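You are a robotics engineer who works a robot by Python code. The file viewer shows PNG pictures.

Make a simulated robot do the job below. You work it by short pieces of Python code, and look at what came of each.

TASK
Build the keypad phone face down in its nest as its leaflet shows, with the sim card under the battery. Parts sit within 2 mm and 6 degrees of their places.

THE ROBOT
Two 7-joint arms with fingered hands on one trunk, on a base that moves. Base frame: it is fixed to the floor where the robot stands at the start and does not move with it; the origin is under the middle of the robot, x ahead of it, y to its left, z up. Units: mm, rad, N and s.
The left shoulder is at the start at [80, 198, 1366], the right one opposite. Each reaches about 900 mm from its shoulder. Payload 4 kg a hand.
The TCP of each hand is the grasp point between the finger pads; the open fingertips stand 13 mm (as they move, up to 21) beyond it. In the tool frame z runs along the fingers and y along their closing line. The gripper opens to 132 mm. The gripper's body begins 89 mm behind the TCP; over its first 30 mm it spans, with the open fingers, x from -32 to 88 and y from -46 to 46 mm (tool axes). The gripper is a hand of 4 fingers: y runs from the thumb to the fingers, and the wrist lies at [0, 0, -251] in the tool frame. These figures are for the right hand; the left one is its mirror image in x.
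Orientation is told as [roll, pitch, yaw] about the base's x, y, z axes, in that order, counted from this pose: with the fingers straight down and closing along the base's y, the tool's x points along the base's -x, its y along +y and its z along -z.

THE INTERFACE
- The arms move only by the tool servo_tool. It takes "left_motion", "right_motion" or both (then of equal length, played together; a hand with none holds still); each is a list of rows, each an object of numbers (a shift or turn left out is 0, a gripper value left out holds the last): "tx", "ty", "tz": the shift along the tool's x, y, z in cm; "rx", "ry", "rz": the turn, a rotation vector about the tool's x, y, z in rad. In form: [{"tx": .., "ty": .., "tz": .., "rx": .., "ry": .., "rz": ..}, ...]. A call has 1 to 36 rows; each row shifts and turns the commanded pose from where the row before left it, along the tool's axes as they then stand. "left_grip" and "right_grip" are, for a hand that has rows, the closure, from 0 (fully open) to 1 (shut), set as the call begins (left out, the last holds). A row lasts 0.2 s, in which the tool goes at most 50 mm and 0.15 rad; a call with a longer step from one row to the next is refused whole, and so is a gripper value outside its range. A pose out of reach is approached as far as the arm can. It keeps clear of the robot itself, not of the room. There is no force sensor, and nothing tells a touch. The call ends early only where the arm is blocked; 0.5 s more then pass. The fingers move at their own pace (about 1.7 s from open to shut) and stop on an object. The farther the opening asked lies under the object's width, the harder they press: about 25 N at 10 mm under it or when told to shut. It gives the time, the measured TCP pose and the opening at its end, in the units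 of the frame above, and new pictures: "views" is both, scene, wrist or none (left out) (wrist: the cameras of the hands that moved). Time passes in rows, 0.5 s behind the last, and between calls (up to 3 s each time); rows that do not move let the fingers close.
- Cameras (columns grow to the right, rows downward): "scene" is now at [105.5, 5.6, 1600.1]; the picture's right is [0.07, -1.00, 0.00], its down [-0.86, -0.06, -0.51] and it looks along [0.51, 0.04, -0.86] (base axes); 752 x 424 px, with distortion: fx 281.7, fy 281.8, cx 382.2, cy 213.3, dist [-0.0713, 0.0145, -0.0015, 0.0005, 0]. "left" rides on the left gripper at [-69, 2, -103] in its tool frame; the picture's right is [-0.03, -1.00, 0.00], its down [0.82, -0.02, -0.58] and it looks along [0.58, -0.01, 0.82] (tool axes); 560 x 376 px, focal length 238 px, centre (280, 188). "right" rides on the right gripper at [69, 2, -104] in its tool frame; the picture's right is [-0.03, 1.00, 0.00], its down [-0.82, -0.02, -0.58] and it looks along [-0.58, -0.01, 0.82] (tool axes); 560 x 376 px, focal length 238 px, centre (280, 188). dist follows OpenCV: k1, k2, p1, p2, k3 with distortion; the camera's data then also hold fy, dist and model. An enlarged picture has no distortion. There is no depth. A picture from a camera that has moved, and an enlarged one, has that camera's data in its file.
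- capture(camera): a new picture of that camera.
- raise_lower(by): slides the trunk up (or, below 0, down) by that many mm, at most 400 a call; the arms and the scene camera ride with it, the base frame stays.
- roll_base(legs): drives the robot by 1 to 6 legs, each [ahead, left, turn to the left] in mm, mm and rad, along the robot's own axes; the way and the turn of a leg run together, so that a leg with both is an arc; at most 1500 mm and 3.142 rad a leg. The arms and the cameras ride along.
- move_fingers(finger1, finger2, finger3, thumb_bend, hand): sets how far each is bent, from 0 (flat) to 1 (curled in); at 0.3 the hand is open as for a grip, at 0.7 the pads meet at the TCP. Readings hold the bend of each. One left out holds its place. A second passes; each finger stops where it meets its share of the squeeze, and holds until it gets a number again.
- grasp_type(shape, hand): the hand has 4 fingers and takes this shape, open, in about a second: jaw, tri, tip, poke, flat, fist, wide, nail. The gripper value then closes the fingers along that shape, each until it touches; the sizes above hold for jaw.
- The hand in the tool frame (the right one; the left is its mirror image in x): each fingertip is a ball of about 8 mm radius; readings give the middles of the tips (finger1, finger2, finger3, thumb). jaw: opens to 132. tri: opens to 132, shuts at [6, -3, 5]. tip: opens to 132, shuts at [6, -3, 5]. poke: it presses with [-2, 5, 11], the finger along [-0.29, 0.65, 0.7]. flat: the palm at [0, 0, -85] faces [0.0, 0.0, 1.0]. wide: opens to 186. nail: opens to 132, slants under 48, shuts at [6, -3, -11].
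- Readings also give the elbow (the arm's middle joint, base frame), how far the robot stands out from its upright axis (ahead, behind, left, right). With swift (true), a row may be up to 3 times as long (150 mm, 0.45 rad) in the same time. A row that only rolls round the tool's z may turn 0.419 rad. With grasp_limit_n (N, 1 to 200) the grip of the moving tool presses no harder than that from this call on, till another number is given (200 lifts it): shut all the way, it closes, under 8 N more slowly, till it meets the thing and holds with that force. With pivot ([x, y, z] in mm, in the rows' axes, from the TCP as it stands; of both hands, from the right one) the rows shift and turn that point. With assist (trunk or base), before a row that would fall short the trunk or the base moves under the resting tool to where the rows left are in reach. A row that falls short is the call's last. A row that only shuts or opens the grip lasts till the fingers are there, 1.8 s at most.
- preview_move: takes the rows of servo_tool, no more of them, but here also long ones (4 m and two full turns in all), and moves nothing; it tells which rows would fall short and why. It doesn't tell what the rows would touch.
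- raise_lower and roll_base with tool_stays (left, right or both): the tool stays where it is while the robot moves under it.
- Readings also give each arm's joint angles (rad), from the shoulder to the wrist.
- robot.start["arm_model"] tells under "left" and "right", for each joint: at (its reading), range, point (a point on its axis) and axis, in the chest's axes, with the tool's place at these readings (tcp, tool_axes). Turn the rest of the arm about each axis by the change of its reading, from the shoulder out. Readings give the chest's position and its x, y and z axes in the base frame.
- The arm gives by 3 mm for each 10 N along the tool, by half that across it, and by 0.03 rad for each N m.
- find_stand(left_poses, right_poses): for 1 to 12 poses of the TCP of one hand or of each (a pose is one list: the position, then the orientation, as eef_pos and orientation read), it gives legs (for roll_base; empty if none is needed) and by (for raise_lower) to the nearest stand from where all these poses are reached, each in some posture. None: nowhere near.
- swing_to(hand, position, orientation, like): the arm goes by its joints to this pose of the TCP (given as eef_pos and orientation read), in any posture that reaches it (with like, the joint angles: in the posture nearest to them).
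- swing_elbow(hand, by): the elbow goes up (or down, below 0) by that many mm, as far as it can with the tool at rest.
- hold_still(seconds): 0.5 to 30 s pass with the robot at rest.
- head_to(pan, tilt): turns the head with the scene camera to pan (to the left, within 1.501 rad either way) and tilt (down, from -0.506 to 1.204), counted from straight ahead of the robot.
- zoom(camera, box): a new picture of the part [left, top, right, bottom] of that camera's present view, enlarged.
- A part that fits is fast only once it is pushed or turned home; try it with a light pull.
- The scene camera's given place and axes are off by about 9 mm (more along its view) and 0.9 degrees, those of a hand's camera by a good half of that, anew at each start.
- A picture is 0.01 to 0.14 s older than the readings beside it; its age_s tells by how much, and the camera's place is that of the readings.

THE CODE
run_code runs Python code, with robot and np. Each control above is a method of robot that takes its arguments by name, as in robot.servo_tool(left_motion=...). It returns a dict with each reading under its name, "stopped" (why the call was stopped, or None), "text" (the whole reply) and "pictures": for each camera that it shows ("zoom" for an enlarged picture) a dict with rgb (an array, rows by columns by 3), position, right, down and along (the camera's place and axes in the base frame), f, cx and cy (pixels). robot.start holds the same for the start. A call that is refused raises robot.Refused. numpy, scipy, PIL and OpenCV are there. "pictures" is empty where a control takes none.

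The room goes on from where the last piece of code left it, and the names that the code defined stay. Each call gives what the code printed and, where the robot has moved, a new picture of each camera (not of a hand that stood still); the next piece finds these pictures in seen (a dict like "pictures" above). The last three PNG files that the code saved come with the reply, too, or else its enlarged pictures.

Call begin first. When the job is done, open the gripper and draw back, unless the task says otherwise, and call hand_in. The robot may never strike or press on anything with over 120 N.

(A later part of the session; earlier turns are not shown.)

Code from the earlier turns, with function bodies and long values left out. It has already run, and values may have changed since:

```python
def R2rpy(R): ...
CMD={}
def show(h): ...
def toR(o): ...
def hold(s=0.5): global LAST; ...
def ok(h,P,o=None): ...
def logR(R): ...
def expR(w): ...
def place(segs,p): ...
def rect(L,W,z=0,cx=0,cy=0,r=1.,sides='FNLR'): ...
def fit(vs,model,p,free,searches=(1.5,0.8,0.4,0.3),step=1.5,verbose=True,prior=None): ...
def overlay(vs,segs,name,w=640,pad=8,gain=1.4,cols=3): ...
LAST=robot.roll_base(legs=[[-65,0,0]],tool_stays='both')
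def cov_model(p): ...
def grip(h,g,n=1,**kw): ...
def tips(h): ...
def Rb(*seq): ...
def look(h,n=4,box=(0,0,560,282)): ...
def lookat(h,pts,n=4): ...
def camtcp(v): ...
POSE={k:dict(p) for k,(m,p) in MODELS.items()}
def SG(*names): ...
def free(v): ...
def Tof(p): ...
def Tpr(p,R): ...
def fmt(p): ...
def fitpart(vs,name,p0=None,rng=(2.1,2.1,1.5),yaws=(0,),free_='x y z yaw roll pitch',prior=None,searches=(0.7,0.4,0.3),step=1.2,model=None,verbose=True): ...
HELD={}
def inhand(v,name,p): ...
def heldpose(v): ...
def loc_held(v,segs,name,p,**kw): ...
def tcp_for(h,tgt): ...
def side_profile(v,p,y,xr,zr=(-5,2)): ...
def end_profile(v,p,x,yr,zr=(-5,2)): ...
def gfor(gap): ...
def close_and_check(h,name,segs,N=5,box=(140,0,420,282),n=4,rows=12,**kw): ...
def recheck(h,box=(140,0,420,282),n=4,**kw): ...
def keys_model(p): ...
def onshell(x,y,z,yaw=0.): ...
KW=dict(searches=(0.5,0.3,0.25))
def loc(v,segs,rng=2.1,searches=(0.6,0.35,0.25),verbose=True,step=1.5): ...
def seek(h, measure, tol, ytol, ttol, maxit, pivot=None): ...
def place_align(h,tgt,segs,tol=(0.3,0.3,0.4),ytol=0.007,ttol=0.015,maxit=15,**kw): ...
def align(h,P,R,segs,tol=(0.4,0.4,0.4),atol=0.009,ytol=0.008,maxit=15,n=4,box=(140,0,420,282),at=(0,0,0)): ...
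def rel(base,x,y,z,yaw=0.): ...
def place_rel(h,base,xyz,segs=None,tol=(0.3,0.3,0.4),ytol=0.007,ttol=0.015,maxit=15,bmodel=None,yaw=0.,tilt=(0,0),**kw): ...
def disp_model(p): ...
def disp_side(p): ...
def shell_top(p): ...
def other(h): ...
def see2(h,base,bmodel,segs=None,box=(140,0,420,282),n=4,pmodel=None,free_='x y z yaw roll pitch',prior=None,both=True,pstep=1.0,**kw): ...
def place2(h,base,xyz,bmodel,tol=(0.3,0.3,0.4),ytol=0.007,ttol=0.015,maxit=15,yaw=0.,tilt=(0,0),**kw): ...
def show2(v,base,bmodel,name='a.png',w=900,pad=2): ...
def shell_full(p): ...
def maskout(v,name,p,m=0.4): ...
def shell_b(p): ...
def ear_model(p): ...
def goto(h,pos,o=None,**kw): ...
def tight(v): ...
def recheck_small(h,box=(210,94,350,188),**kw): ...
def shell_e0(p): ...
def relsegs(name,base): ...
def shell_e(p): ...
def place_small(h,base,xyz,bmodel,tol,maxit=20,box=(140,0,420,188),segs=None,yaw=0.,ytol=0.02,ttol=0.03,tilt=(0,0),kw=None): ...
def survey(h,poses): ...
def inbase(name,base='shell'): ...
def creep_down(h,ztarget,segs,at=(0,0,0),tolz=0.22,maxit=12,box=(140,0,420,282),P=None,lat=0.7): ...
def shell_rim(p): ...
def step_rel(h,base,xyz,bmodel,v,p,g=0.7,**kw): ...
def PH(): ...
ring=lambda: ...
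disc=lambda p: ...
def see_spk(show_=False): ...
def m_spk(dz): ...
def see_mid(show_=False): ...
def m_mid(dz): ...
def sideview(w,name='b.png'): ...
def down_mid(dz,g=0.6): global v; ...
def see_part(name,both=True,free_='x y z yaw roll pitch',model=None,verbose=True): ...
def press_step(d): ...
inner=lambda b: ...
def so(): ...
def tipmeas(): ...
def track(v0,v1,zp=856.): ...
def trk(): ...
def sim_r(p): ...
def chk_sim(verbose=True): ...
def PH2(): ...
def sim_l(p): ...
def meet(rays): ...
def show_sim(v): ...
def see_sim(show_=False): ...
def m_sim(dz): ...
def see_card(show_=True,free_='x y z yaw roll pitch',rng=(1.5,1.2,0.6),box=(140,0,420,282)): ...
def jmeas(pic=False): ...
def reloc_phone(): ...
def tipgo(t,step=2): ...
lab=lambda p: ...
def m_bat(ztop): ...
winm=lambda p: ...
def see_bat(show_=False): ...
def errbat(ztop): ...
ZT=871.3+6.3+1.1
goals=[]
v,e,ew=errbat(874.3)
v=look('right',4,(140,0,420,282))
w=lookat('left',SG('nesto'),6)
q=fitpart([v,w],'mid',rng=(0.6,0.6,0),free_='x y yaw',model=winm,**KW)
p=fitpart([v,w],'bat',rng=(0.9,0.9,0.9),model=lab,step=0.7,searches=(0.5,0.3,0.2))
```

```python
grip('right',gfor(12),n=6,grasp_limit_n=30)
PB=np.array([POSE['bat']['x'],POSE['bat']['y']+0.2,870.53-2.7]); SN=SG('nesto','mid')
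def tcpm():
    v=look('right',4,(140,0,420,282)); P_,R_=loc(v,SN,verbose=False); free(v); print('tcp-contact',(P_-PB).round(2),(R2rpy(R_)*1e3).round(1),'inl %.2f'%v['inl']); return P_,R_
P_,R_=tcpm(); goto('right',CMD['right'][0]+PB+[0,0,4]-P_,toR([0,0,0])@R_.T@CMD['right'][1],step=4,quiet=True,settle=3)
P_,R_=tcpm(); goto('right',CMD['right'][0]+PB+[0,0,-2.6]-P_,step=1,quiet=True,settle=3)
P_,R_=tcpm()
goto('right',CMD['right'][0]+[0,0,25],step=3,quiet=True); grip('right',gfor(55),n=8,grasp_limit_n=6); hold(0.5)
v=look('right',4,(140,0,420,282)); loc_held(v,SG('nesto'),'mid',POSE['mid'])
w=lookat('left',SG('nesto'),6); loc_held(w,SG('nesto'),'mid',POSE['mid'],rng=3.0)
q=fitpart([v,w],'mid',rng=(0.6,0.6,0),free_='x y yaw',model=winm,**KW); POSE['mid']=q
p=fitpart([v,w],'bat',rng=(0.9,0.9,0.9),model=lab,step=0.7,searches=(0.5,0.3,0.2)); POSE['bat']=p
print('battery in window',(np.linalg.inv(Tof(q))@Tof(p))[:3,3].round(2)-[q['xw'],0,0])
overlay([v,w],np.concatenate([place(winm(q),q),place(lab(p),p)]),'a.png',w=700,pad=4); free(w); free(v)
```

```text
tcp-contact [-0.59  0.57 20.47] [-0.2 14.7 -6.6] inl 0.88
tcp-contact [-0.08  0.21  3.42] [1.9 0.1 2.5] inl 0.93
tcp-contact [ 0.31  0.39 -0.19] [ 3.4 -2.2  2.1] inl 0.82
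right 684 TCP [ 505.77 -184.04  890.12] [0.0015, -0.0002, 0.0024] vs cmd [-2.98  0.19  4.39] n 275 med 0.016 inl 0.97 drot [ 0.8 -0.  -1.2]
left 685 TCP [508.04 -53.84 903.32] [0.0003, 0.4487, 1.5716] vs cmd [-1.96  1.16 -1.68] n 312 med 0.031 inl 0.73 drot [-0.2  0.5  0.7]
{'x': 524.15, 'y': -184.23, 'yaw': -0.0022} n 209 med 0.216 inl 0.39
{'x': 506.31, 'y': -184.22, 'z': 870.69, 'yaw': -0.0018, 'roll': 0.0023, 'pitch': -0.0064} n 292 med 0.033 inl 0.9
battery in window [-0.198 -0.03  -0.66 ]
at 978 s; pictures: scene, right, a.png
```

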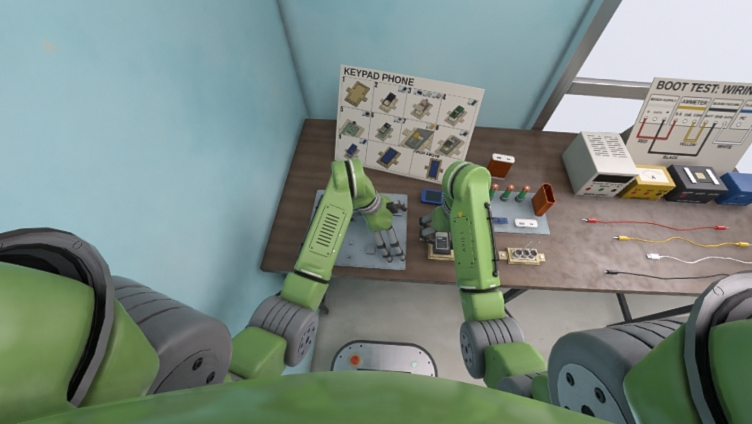

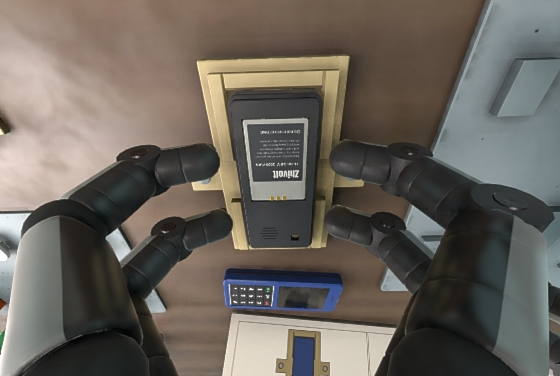

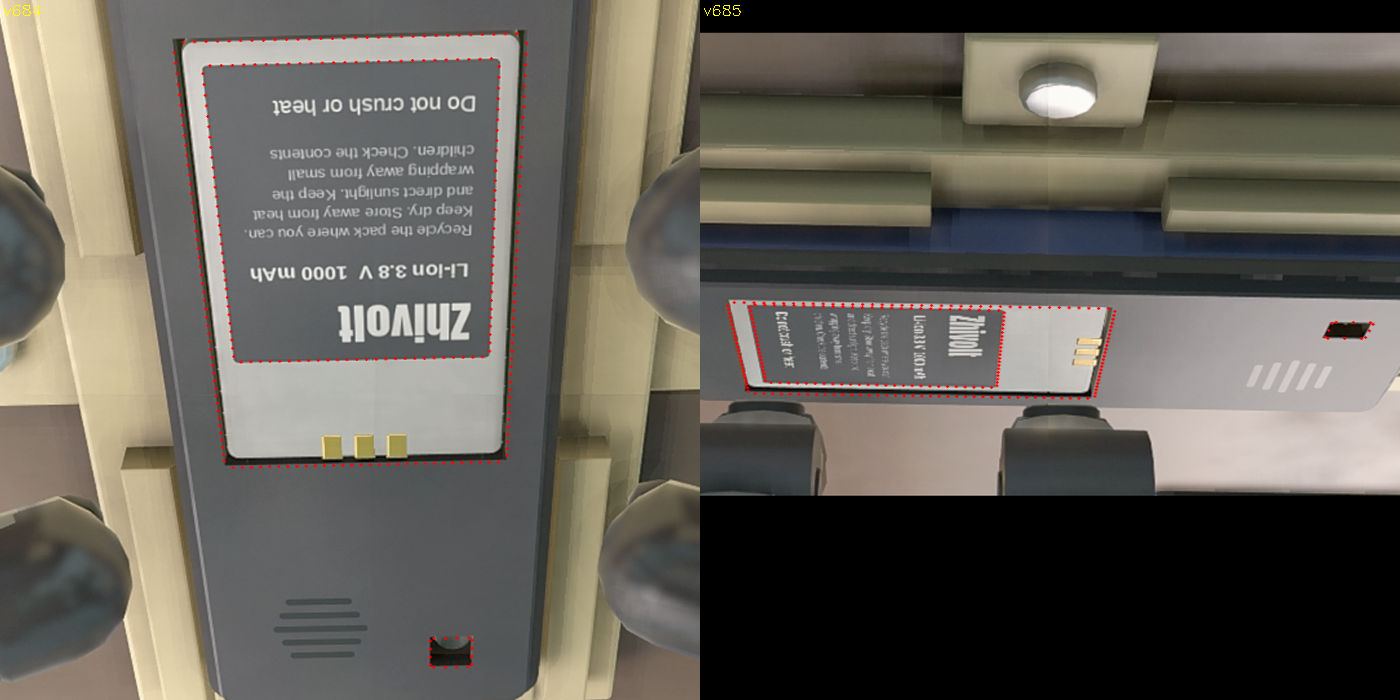

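```python
POSE['mid'].update(x=523.55,y=-184.3)
midout=lambda p: rect(p['L'],p['W'],0,r=5)+rect(p['L2'],p['W2'],p['h2'],r=6)+rect(p['Lc'],p['Lc'],0,p['xc'],p['yc'],r=0.5)
v=look('right',4,(140,0,420,282)); loc_held(v,SG('nesto'),'mid',POSE['mid'])
q=fitpart([v],'mid',rng=(0.6,0.6,0),free_='x y yaw',model=midout,**KW); POSE['mid']=q
overlay([v],place(midout(q),q),'a.png',w=1000,pad=4); free(v)
goto('left',[530,60,950],Rb(('z',1.57),('x',-0.2)),quiet=True); so()
goto('left',[520,170,965],Rb(('z',1.57)),grip=0.9,quiet=True); so()
for x in (490,460,430,410):
    goto('left',[x,190,960],Rb(('z',1.57)),quiet=True); so()
    if LAST['stands out'][2]>338: break
```

```text
right 686 TCP [ 505.77 -184.04  890.12] [0.0015, -0.0002, 0.0023] vs cmd [-2.98  0.19  4.39] n 275 med 0.016 inl 0.97 drot [ 0.8 -0.  -1.2]
{'x': 523.88, 'y': -184.25, 'yaw': -0.0023} n 421 med 0.023 inl 0.92
elbows [232.2, 147.4, 1117.9] [215.3, -229.9, 1054.4] out [547.0, 275.0, 275.0, 275.0] chest [69.1, -43.7, 1363.2]
elbows [215.7, 154.9, 1139.7] [215.3, -229.9, 1054.4] out [522.0, 275.0, 308.0, 275.0] chest [69.0, -43.6, 1363.2]
elbows [188.6, 154.6, 1135.8] [210.3, -230.9, 1049.9] out [499.0, 275.0, 328.0, 275.0] chest [69.2, -43.5, 1363.2]
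elbows [163.9, 155.9, 1133.5] [209.5, -230.8, 1052.6] out [500.0, 275.0, 327.0, 275.0] chest [67.6, -43.2, 1363.5]
elbows [140.5, 152.9, 1105.1] [212.0, -228.4, 1058.7] out [499.0, 275.0, 327.0, 275.0] chest [66.7, -44.3, 1360.1]
elbows [140.5, 152.9, 1105.1] [209.6, -230.9, 1057.2] out [499.0, 275.0, 327.0, 275.0] chest [66.7, -44.3, 1360.1]
at 985 s; pictures: scene, left, a.png
```

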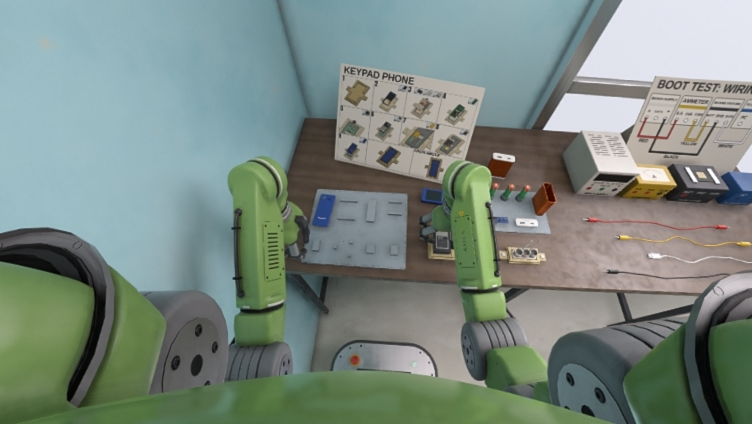

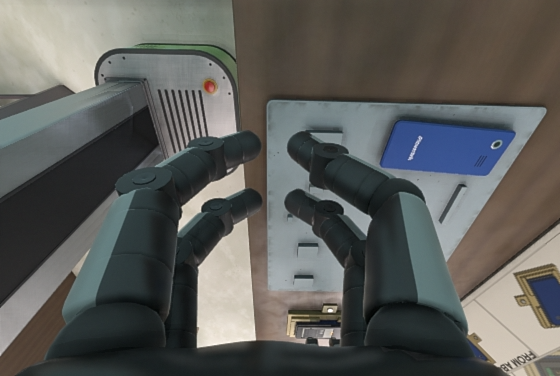

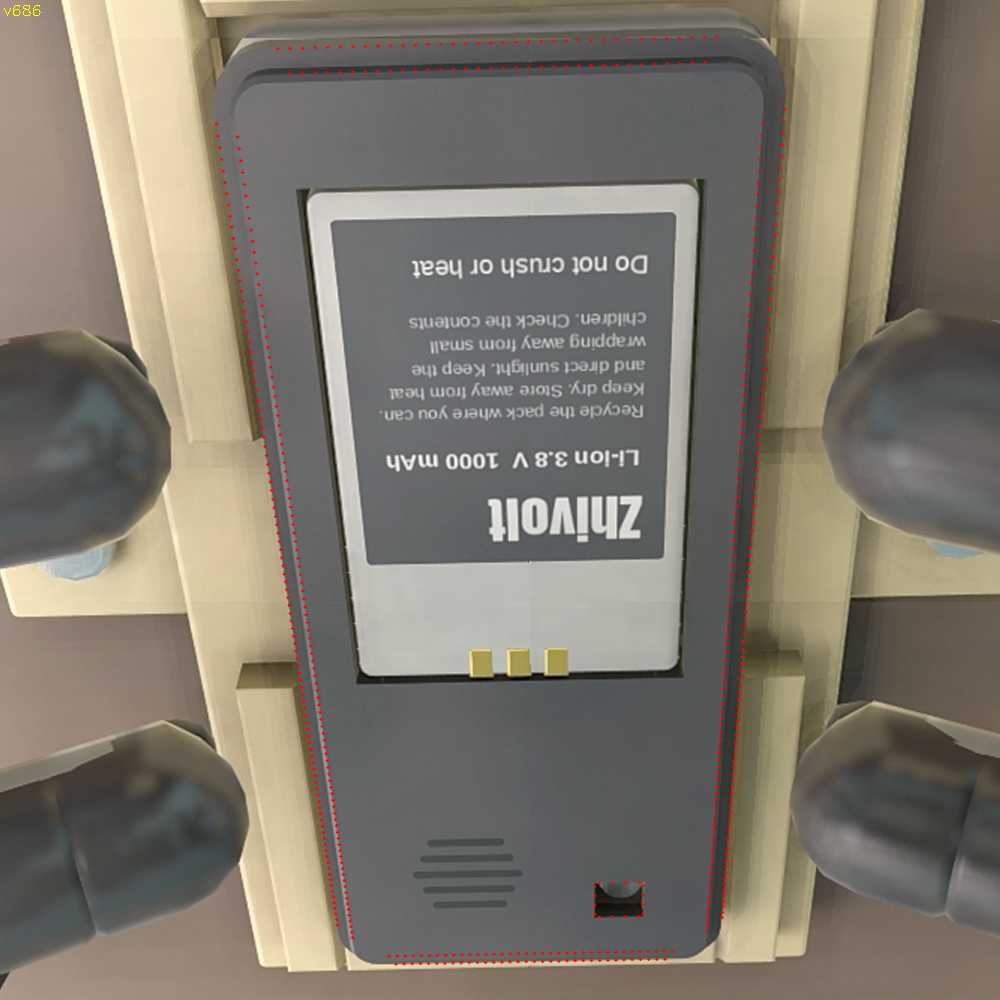

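```python
c=POSE['cov']; RG=toR([0,0,c['yaw']]); PG=np.array([c['x'],c['y']+0.1,c['z']-4.95]); SC=SG('cov')
goto('right',[540,-120,915],[0,0,0],quiet=True)
goto('right',[580,40,900],RG,quiet=True); so()
print(ok('right',PG+[0,0,25],RG),ok('right',PG,RG))
goto('right',PG+[0,0,25],RG,step=12,quiet=True,settle=3); so(); show('right')
v=look('right',4,(140,0,420,282)); loc(v,SC,rng=3.6)
overlay([v],SC,'a.png',w=1100,pad=8); free(v)
```

```text
elbows [137.7, 152.2, 1107.9] [319.6, -127.6, 1105.6] out [564.0, 275.0, 328.0, 290.0] chest [69.2, -43.0, 1360.0]
True True
elbows [137.7, 152.2, 1107.9] [361.6, -39.1, 1197.3] out [572.0, 275.0, 328.0, 292.0] chest [69.3, -42.8, 1360.1]
right [584.8 167.7 887.3] [-0.01  -0.004 -0.065] w 48.2 | read-cmd [-2.2  0.7  3. ] [-0.01  -0.003  0.002]
right 687 TCP [584.04 168.63 886.41] [-0.0088, -0.0042, -0.0642] vs cmd [-2.95  1.61  2.16] n 369 med 0.019 inl 1.0 drot [ 0.7 -0.   0.2]
at 992 s; pictures: scene, right, a.png
```

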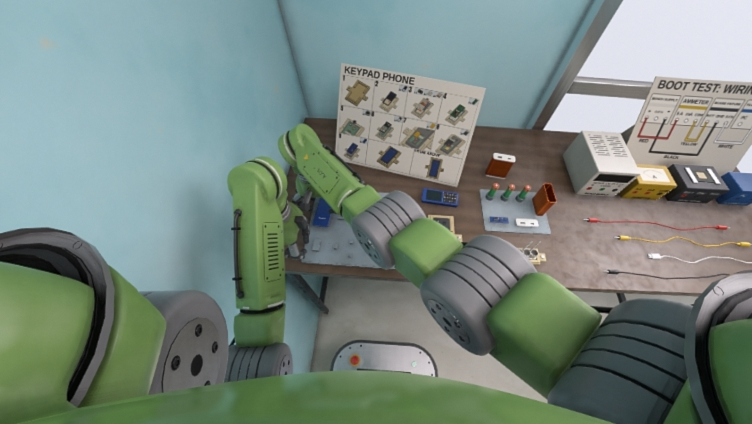

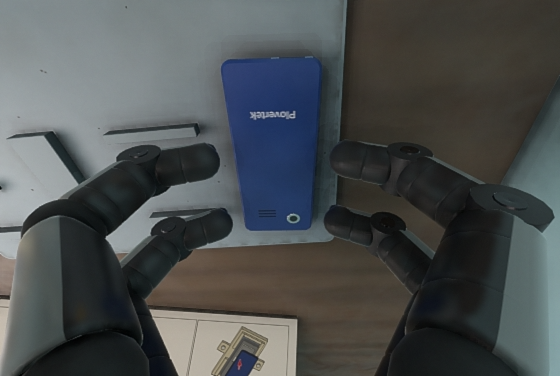

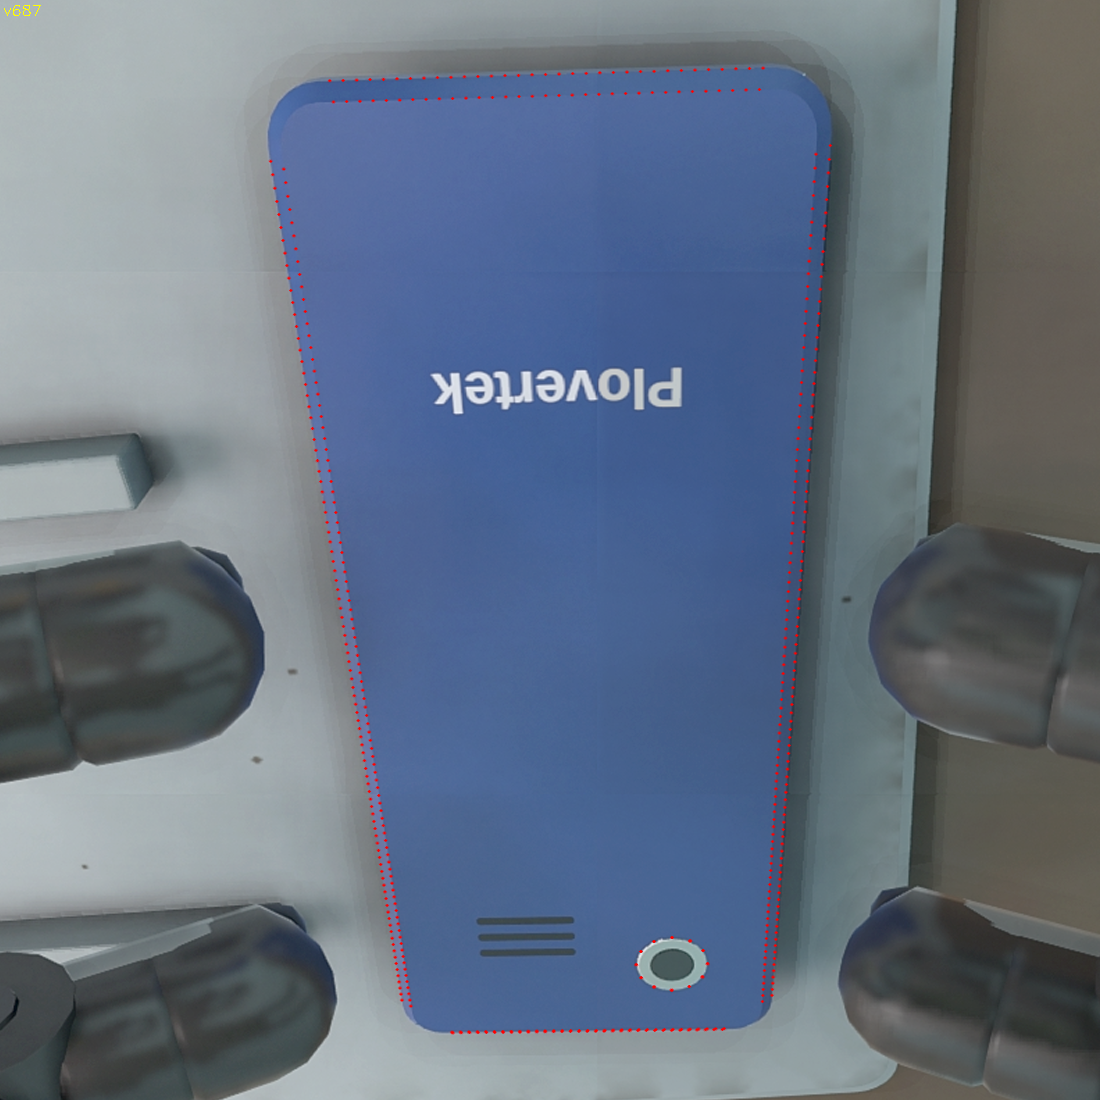

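```python
goto('right',CMD['right'][0]+[2.9,-1.6,-20],expR(np.array([0.008,0.004,0]))@RG,step=5,quiet=True,settle=3)
v=align('right',PG+[0,0,7],RG,SC,tol=(1.2,0.8,1.0))
goto('right',CMD['right'][0]+[0,0,-6.3],step=3,quiet=True,settle=3)
v0=align('right',PG,RG,SC,tol=(1.3,0.5,0.2),atol=0.006,ytol=0.008,maxit=22)
if v0['ok']:
    grip('right',1.0,n=12,grasp_limit_n=6); hold(1); show('right'); print(tips('right'))
    v=look('right',4,(140,0,420,282)); v['t']=v0['t'].copy(); v['R']=v0['R'].copy()
    p=fitpart([v],'cov',rng=(0.9,0.9,0.6),**KW); print('was',fmt(POSE['cov'])); inhand(v,'cov',p); free(v)
    goto('right',CMD['right'][0]+[0,0,3],step=1.0,quiet=True,settle=3); v,p=recheck('right',**KW); hold(2); v,p=recheck('right',**KW); show('right')
    overlay([v],place(cov_model(p),p),'a.png',w=900,pad=8)
```

```text
0 err [-1.15 -0.08 -1.13] [ 3.9  2.7 -2.9] inl 0.93
  1 err [ 0.39 -0.1   0.47] [-5.   0.8 -2.5] inl 0.93
  0 err [ 0.46  0.02 -0.62] [-5.6  0.5 -2.5] inl 0.92
  1 err [ 0.78  0.85 -0.29] [-4.8 -0.3  6.3] inl 0.93
  2 err [ 0.38  0.76 -1.03] [-3.6 -0.9  0.7] inl 0.93
  3 err [ 0.45  0.71 -0.95] [-3.6 -0.9  0.5] inl 0.93
  4 err [ 0.32  0.62 -0.92] [-1.9 -1.6  0.3] inl 0.93
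  5 err [ 0.63  0.22 -0.66] [-3.5 -2.1  0.5] inl 0.93
  6 err [ 0.97  0.6  -1.64] [ 5.7 -4.   6.3] inl 0.93
  7 err [ 1.28  0.14 -0.29] [ 4.1 -2.5  6.2] inl 0.93
  8 err [0.69 0.17 0.01] [ 4.  -2.   6.1] inl 0.93
right [585.6 166.  860.1] [-0.005  0.001 -0.068] w 40.6 | read-cmd [-5.1 -1.1  6.1] [-0.006 -0.003 -0.002]
[[ 18.2  27.9 -10.8]
 [-18.   29.2 -11.4]
 [-18.1 -28.1 -10.7]
 [ 19.6 -28.8 -11.6]]
{'x': 587.05, 'y': 166.86, 'z': 863.9, 'yaw': -0.0693, 'roll': 0.0009, 'pitch': 0.0015} n 328 med 0.019 inl 0.91
was xyz 586.99 166.92 864.20 rpy 0.0011 0.0004 -0.0669
  in hand [-0.73  0.05 -4.65] [ 5.  -0.2  3.6]
{'x': 587.36, 'y': 166.99, 'z': 865.86, 'yaw': -0.0594, 'roll': -0.0004, 'pitch': -0.0022} n 323 med 0.017 inl 0.91
  in hand [-0.73  0.08 -4.6 ] [4.7 2.7 2.3]
{'x': 587.26, 'y': 166.89, 'z': 865.86, 'yaw': -0.0594, 'roll': -0.0005, 'pitch': -0.0022} n 325 med 0.018 inl 0.91
  in hand [-0.73  0.08 -4.59] [4.6 2.7 2.3]
right [586.1 167.1 860.6] [-0.005 -0.006 -0.062] w 40.6 | read-cmd [-4.6 -0.   3.6] [-0.006 -0.01   0.004]
at 1012 s; pictures: scene, right, a.png
```

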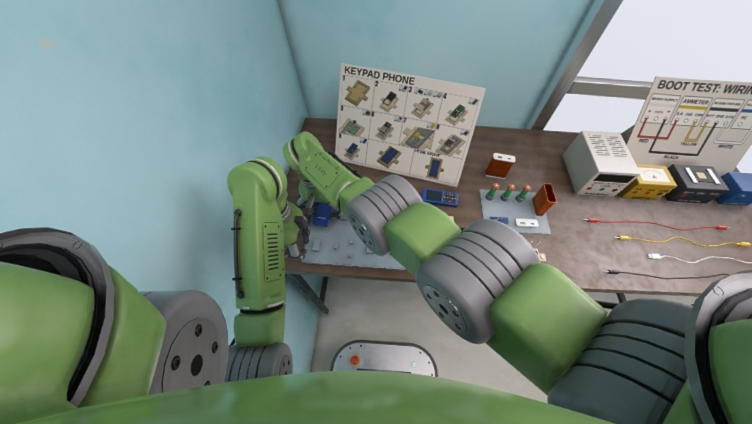

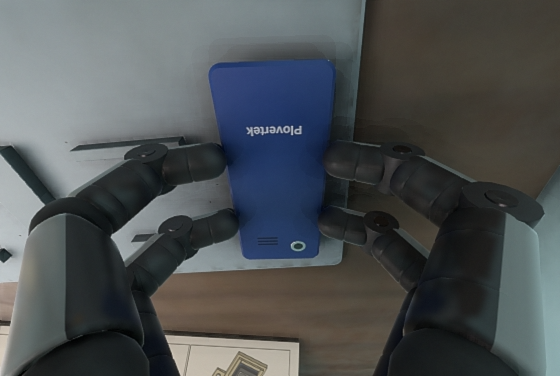

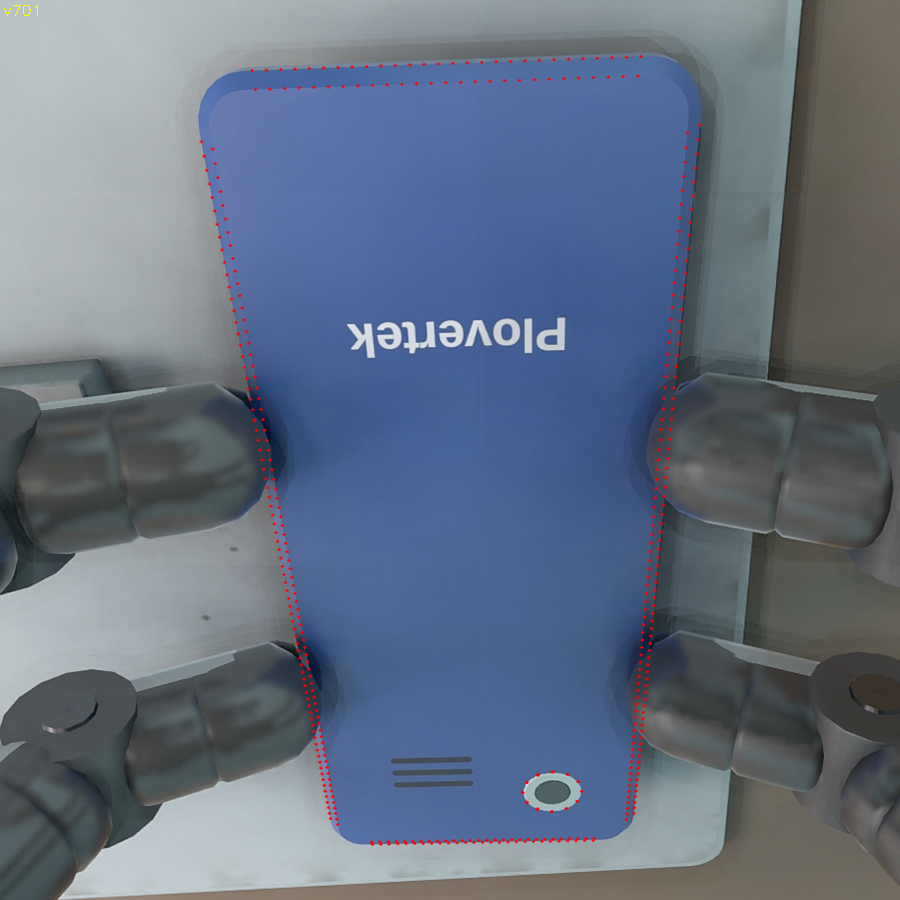

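```python
goto('right',CMD['right'][0]+[-2,0,8],step=2,quiet=True,settle=2); v,p=recheck('right',**KW)
goto('right',[580,150,880],step=4,quiet=True,settle=1)
goto('right',[550,20,880],[0,0,0],step=6,astep=0.01,quiet=True,settle=2); v,p=recheck('right',**KW); show('right')
def covtgt(dz=0.): 
    t=rel('mid',0.33,0,0); t['z']=868.87+3.9+dz; return t
Pt,Rt=tcp_for('right',covtgt(12))
goto('right',Pt+[2,0,-1.5],Rt,step=6,astep=0.01,quiet=True,settle=3); v,p=recheck('right',**KW); show('right')
goto('left',[480,170,960],Rb(('z',1.57)),quiet=True); so()
goto('left',[535,60,945],Rb(('z',1.57),('x',-0.2)),grip=0.0,quiet=True); so()
goto('left',[525,-50,905],Rb(('z',1.57),('x',-0.45)),quiet=True); hold(1); so()
v=look('right',4,(140,0,420,282)); loc_held(v,SG('nesto'),'cov',heldpose(v),rng=3.0)
w=lookat('left',SG('nesto'),6); loc_held(w,SG('nesto'),'cov',heldpose(v),rng=4.2)
p=fitpart([v],'cov',heldpose(v),rng=(0.6,0.6,0.6),**KW)
overlay([v,w],np.concatenate([SG('mid'),place(cov_model(p),p)]),'a.png',w=900,pad=0); sideview(w); free(v); free(w)
```

```text
{'x': 585.12, 'y': 166.02, 'z': 874.32, 'yaw': -0.0604, 'roll': 0.0013, 'pitch': -0.0033} n 322 med 0.018 inl 0.89
  in hand [-0.74  0.08 -4.57] [4.6 2.7 1.9]
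{'x': 547.16, 'y': 20.31, 'z': 888.88, 'yaw': -0.0026, 'roll': 0.003, 'pitch': 0.0035} n 347 med 0.018 inl 0.91
  in hand [-0.76  0.11 -4.46] [ 3.2  3.2 -0.1]
right [546.9  20.3 884.5] [-0.001  0.    -0.003] w 40.6 | read-cmd [-3.1  0.3  4.5] [-0.001  0.    -0.003]
{'x': 522.93, 'y': -182.86, 'z': 890.12, 'yaw': -0.0027, 'roll': -0.0122, 'pitch': -0.0113} n 343 med 0.013 inl 0.91
  in hand [-0.78  0.17 -4.4 ] [-2.4  2.1 -1. ]
right [ 521.9 -183.2  885.6] [-0.011 -0.013 -0.003] w 40.6 | read-cmd [-3.6  1.2  6.8] [-0.008 -0.01  -0.001]
elbows [199.7, 155.6, 1119.3] [221.2, -229.7, 1059.9] out [513.0, 275.0, 304.0, 275.0] chest [67.1, -44.1, 1367.4]
elbows [253.9, 140.5, 1108.7] [223.4, -226.9, 1064.1] out [568.0, 275.0, 275.0, 275.0] chest [68.4, -44.3, 1371.2]
elbows [246.0, 129.7, 1081.3] [223.4, -226.9, 1064.1] out [559.0, 275.0, 280.0, 276.0] chest [68.7, -44.7, 1371.2]
right 705 TCP [ 521.96 -183.2   885.65] [-0.0099, -0.0124, -0.0014] vs cmd [-3.5   1.17  6.84] n 255 med 0.014 inl 0.93 drot [ 0.5 -0.  -0.3]
left 706 TCP [540.99 -51.01 904.29] [0.0005, 0.4541, 1.5763] vs cmd [15.99 -1.01 -0.71] n 289 med 0.03 inl 0.82 drot [ 0.2 -0.5  1.1]
{'x': 522.69, 'y': -182.95, 'z': 890.03, 'yaw': -0.0026, 'roll': -0.0138, 'pitch': -0.0103} n 347 med 0.014 inl 0.91
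at 1035 s; pictures: scene, right, left, a.png, b.png
```

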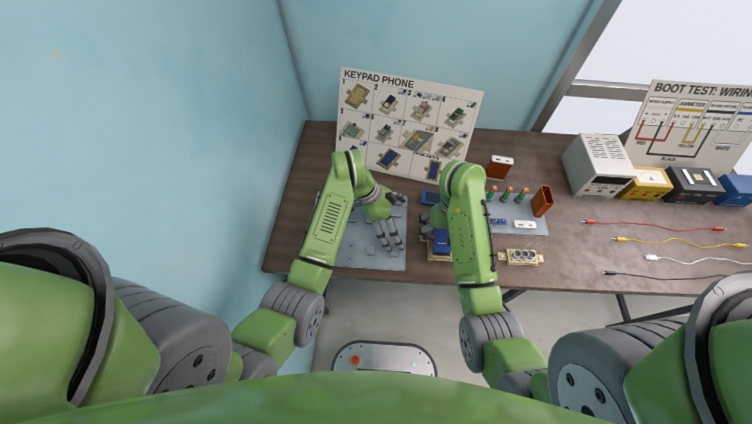

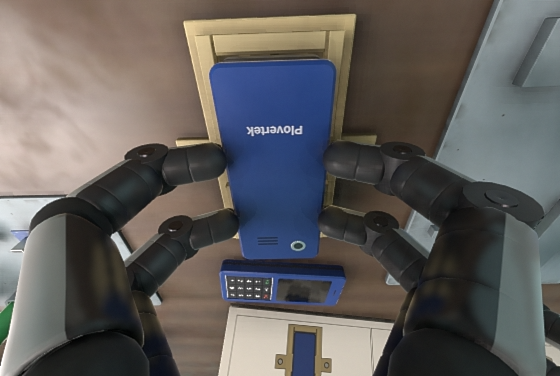

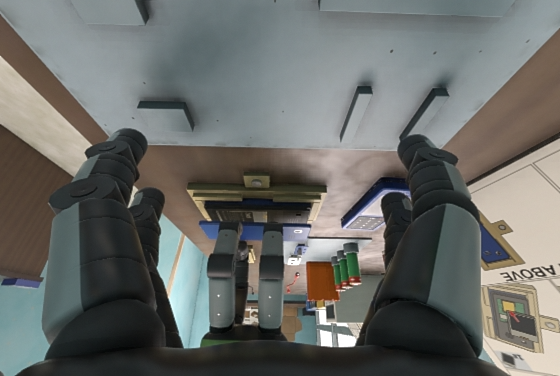

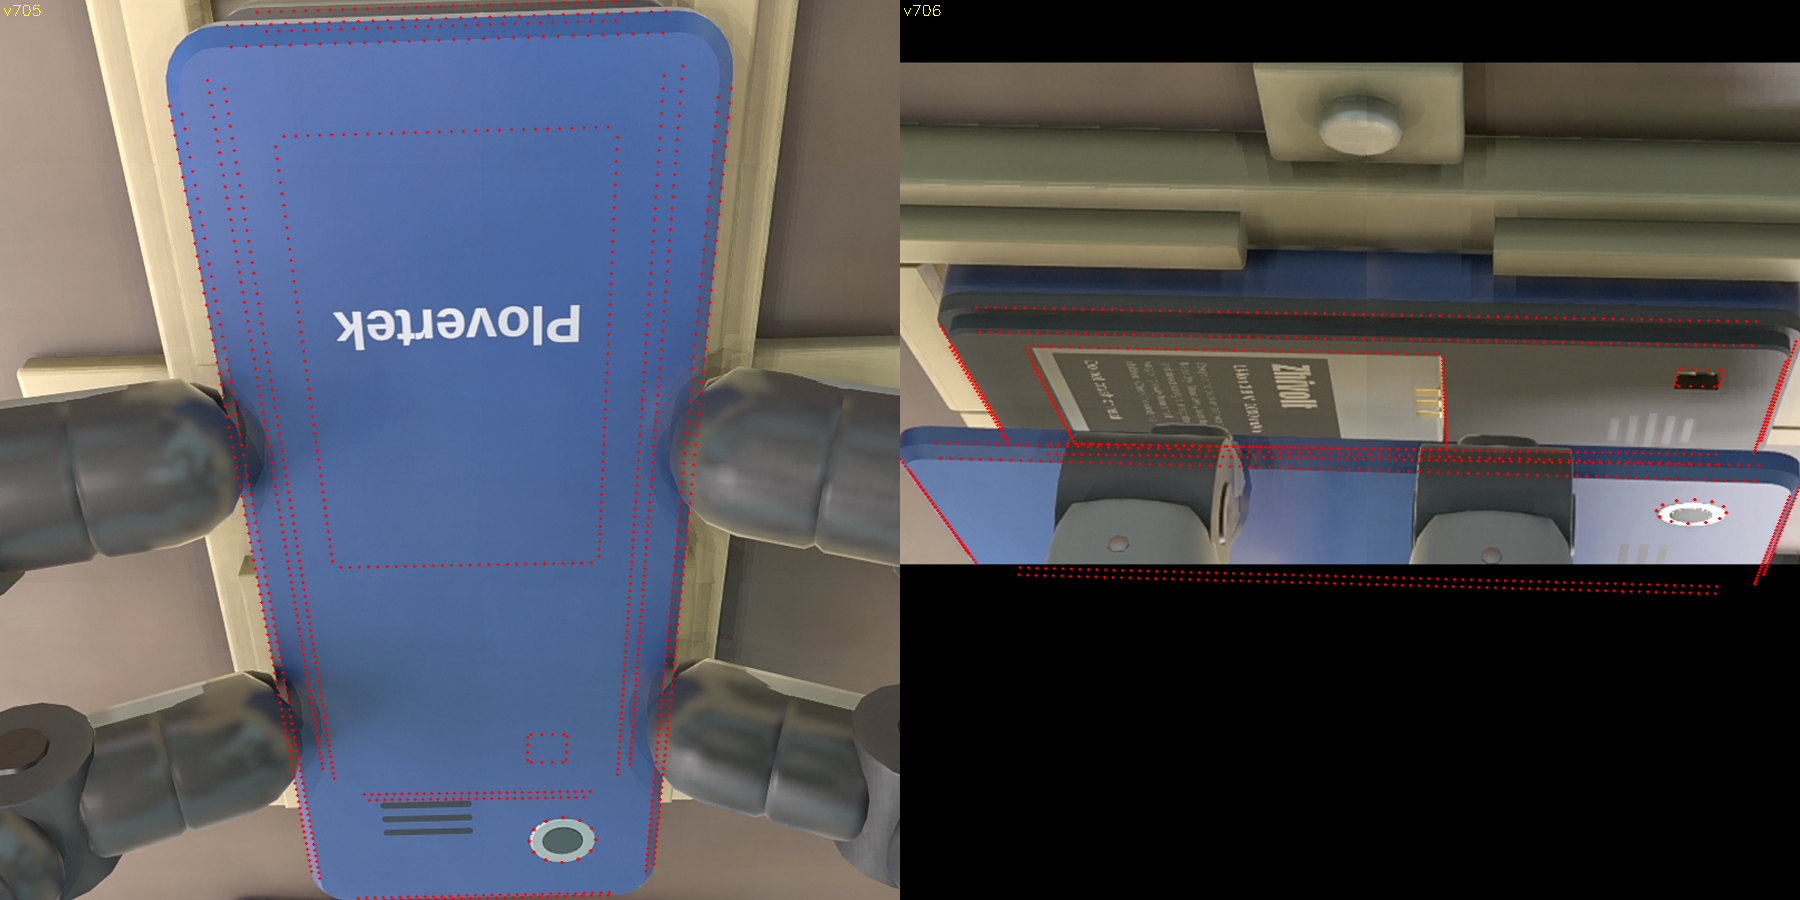

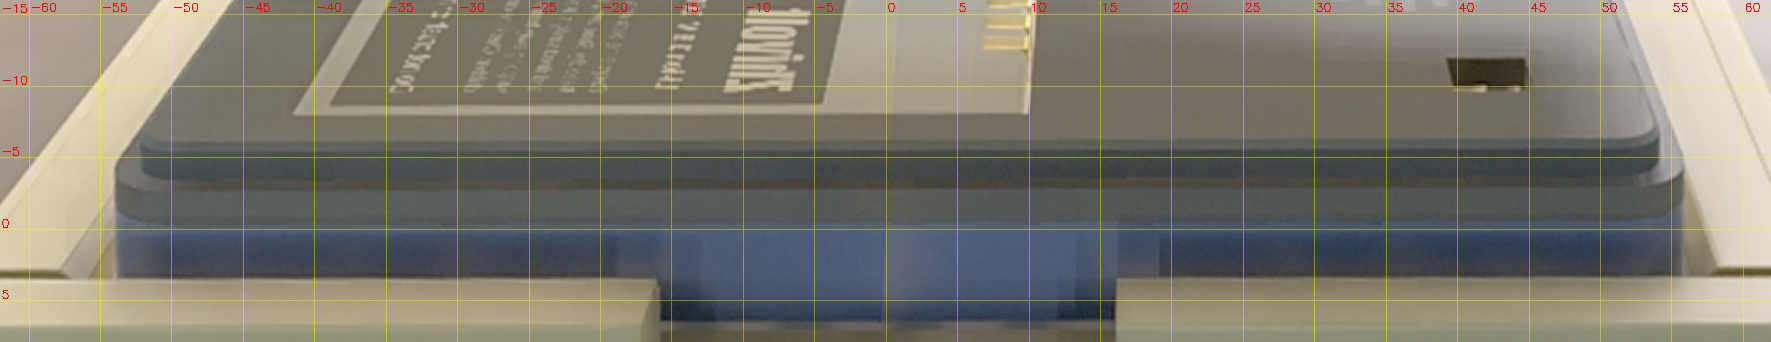

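```python
CMD['left'][0]=CMD['left'][0]+[16,0,0]; goto('left',[524,-50,905],quiet=True)
POSE['shell'].update(x=POSE['mid']['x']+0.33,y=POSE['mid']['y'],yaw=POSE['mid']['yaw'])
def see_cov(show_=False):
    name,T=HELD['right']
    v=look('right',4,(140,0,420,282)); loc_held(v,SG('nesto'),name,heldpose(v),verbose=show_); p=heldpose(v)
    p=fitpart([v],name,p,rng=(0.3,0.3,0.3),verbose=show_,**KW)
    T2=np.linalg.inv(Tpr(*camtcp(v)))@Tof(p); v['slip']=(T2[:3,3]-T[:3,3],logR(T[:3,:3].T@T2[:3,:3])); HELD['right']=(name,T2)
    v['part']=p; free(v); return v,p
def m_cov(dz):
    def m():
        v,p=see_cov(); tgt=covtgt(dz)
        return v,Tof(tgt)[:3,3]-Tof(p)[:3,3],logR(Tof(tgt)[:3,:3]@Tof(p)[:3,:3].T),Tof(p)[:3,3]
    return m
v=seek('right',m_cov(4.2),(0.4,0.4,0.7),0.005,0.009,8); print(HELD['right'][1][:3,3])
def side():
    w=lookat('left',SG('nesto'),6); loc_held(w,SG('nesto'),'cov',v['part'],rng=3.0,verbose=False); sideview(w); free(w); return w
w=side()
```

```text
0 err [  1.9   -1.56 -12.89] [23.4  0.1  0.2] inl 0.96 [-0.02  0.22  0.42] [-10.2   10.41   0.13]
  1 err [-0.9  -0.32  0.49] [-7.1 -3.  -1.1] inl 0.99 [ 0.01 -0.05 -0.08] [ 5.78  0.72 -0.07]
  2 err [0.39 0.25 0.29] [-8.4  2.4 -0.2] inl 0.98 [ 0.01 -0.07 -0.2 ] [ 1.99 -5.05 -0.72]
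[-0.78   0.275 -4.271]
tile mismatch [1426.3  587.4   71.5] [1426.1  587.7   71.5]
at 1040 s; pictures: scene, right, left, b.png
```

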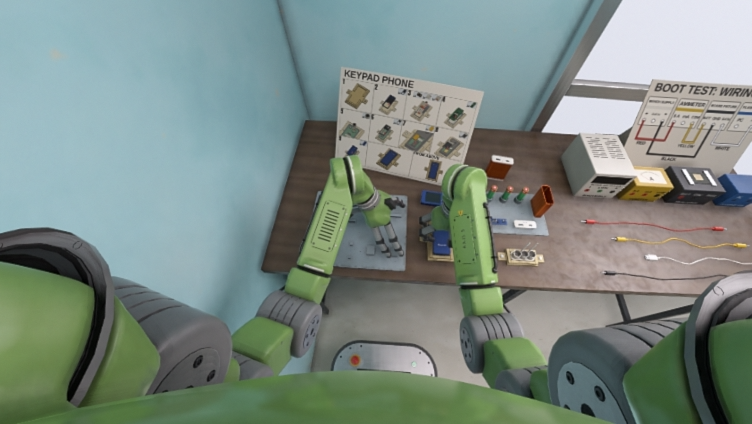

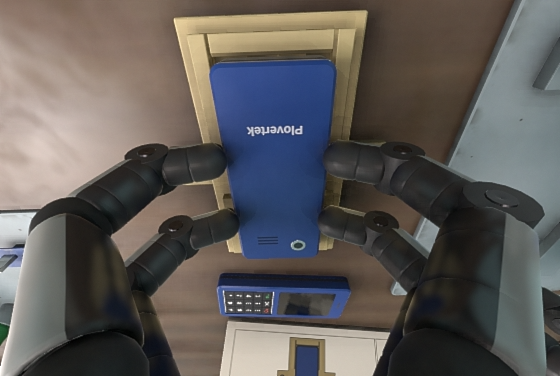

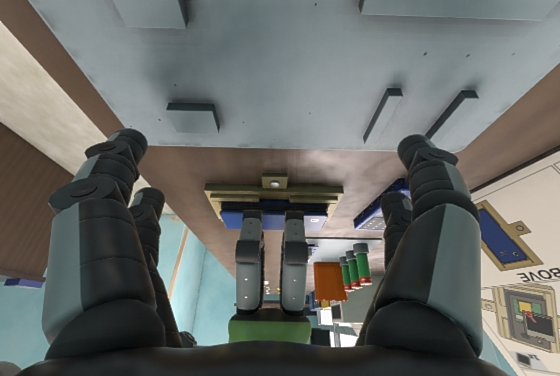

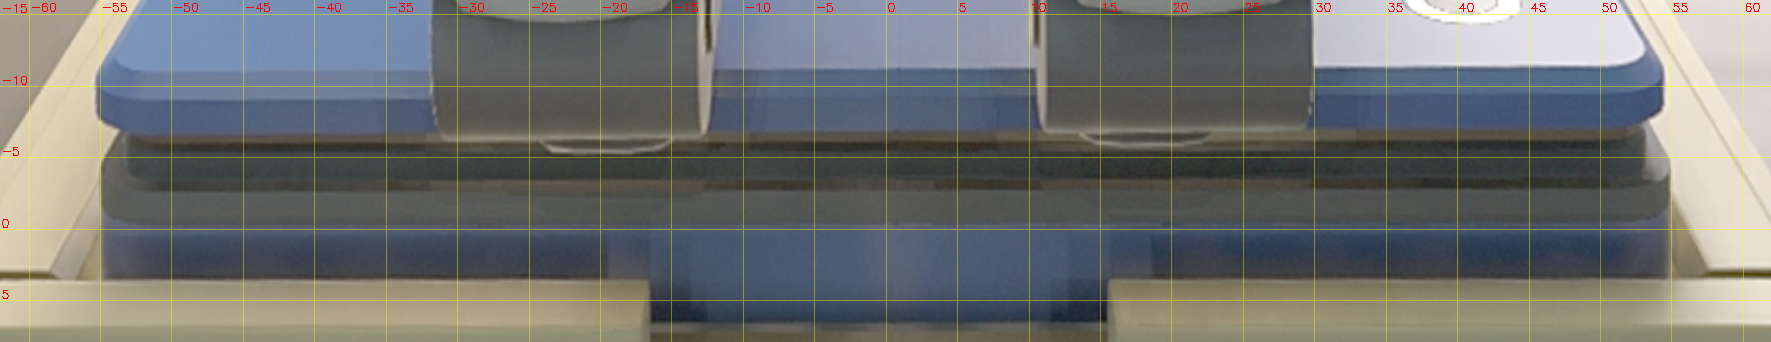

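```python
def down_cov(dz,g=0.7):
    global v
    e=Tof(covtgt(dz))[:3,3]-Tof(v['part'])[:3,3]
    goto('right',CMD['right'][0]+e*[g,g,1],step=0.7,quiet=True,settle=3)
    v,p=see_cov(); print('off seat',(Tof(p)[:3,3]-Tof(covtgt())[:3,3]).round(2),(logR(Tof(p)[:3,:3])*1e3).round(1),'slip',v['slip'][0].round(2),(v['slip'][1]*1e3).round(1))
down_cov(1.4); w=side()
```

```text
off seat [0.38 0.48 1.06] [ 8.5 -0.5 -2.1] slip [ 0.01 -0.04 -0.08] [ 0.5  1.7 -0.1]
tile mismatch [1426.3  587.4   71.5] [1426.1  587.7   71.5]
at 1042 s; pictures: scene, right, b.png
```

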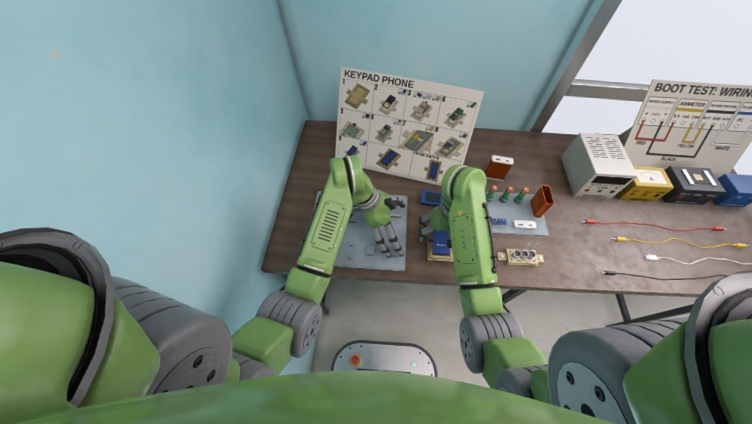

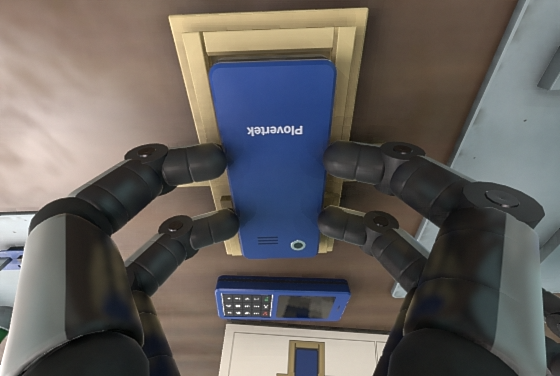

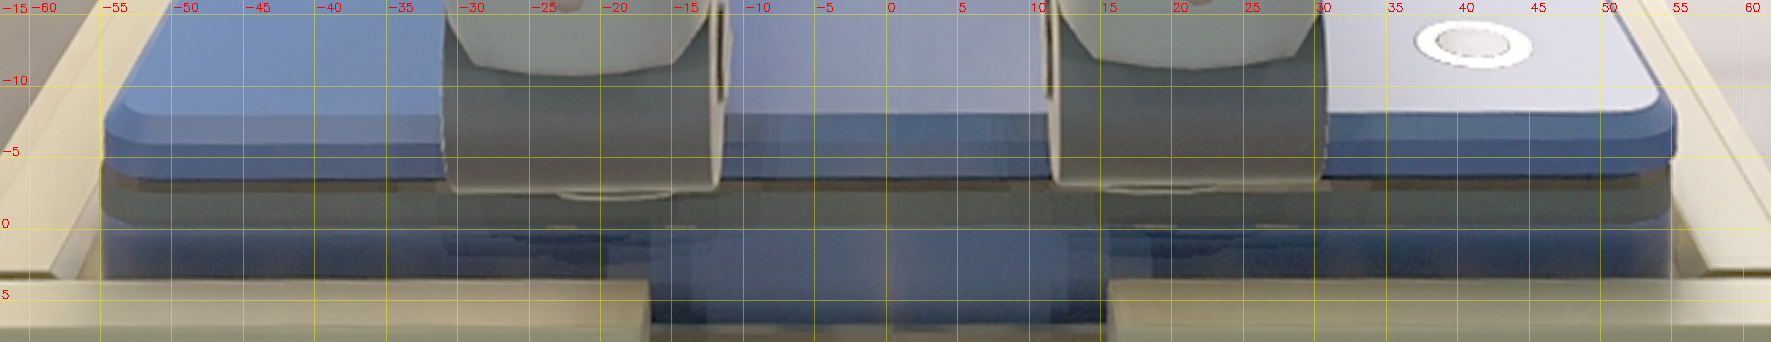

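```python
down_cov(0.3,0.4)
POSE['cov']=dict(v['part'],z=872.77,roll=0,pitch=0); HELD.pop('right',None)
grip('right',gfor(55),n=6); hold(0.6)
goto('right',CMD['right'][0]+[0,0,14],step=3,quiet=True,settle=3)
v,p=see_part('cov'); POSE['cov']=p; print(fmt(covtgt())); w=side()
```

```text
off seat [ 0.4  -0.62  0.18] [14.2 -0.2  3.2] slip [-0.13 -0.3   0.1 ] [ 5.4 -0.1  5.7]
{'x': 524.6, 'y': -184.83, 'z': 872.74, 'yaw': 0.0038, 'roll': 0.0019, 'pitch': 0.0008} n 463 med 0.024 inl 0.92
xyz 524.21 -184.25 872.77 rpy 0.0000 0.0000 -0.0023
tile mismatch [1426.3  587.4   71.5] [1426.1  587.7   71.5]
at 1047 s; pictures: scene, right, b.png
```

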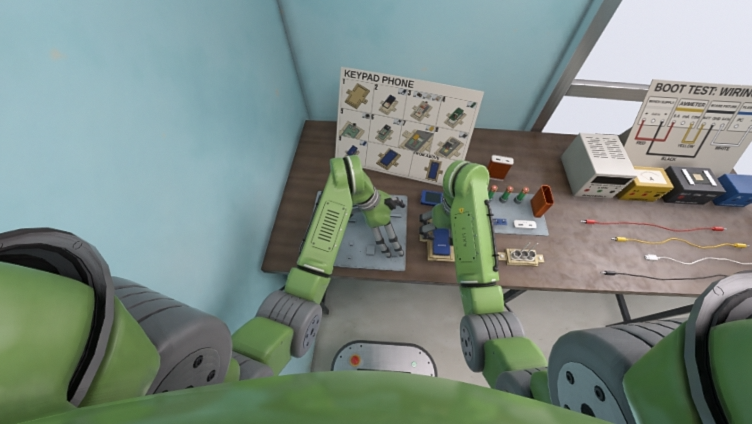

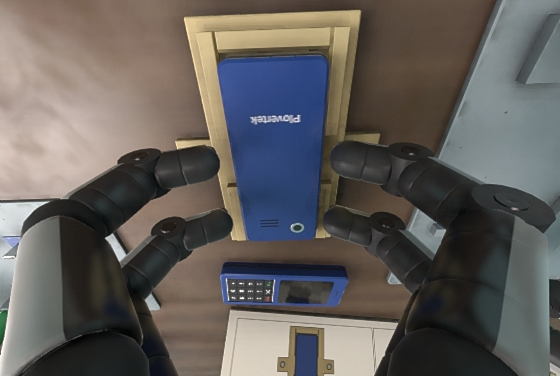

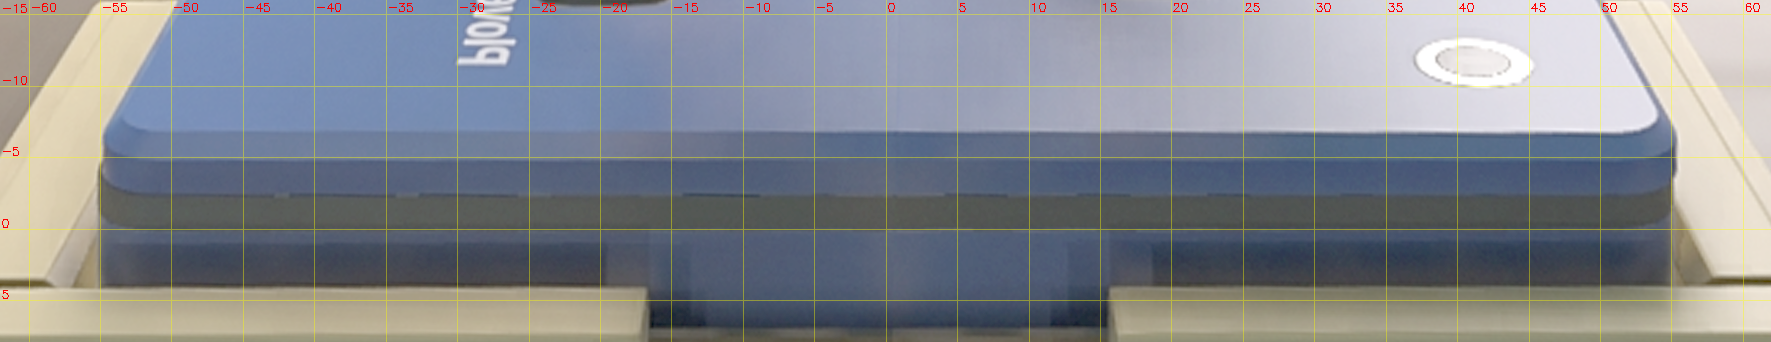

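```python
grip('right',gfor(24),n=6,grasp_limit_n=60)
PB=np.array([524.3,-184.5,872.74-2.7]); SN=SG('nesto')
P_,R_=tcpm(); goto('right',CMD['right'][0]+PB+[0,0,4]-P_,toR([0,0,0])@R_.T@CMD['right'][1],step=4,astep=0.01,quiet=True,settle=3)
P_,R_=tcpm(); C0=CMD['right'][0]+PB-P_
goto('right',C0+[0,0,-3],step=1,quiet=True,settle=3); P_,R_=tcpm()
goto('right',C0+[0,0,-6.5],step=1,quiet=True,settle=4); P_,R_=tcpm()
goto('right',C0+[0,0,14],step=2.5,quiet=True); grip('right',gfor(55),n=8,grasp_limit_n=6); hold(0.5)
v,p=see_part('cov'); POSE['cov']=p; w=side()
```

```text
tcp-contact [-0.93 -0.8  13.39] [ 13.3 -10.2  -0.8] inl 0.99
tcp-contact [0.54 1.12 4.13] [-5.1  0.4 -1. ] inl 0.99
tcp-contact [-0.89 -1.03 -0.24] [-3.  -2.5 -0.2] inl 0.99
tcp-contact [ 0.08 -0.24 -0.32] [-2.4 -5.1  0.4] inl 0.98
{'x': 524.24, 'y': -184.74, 'z': 872.8, 'yaw': 0.0033, 'roll': 0.0035, 'pitch': 0.0006} n 463 med 0.025 inl 0.94
tile mismatch [1426.3  587.4   71.5] [1426.1  587.7   71.5]
at 1060 s; pictures: scene, b.png
```

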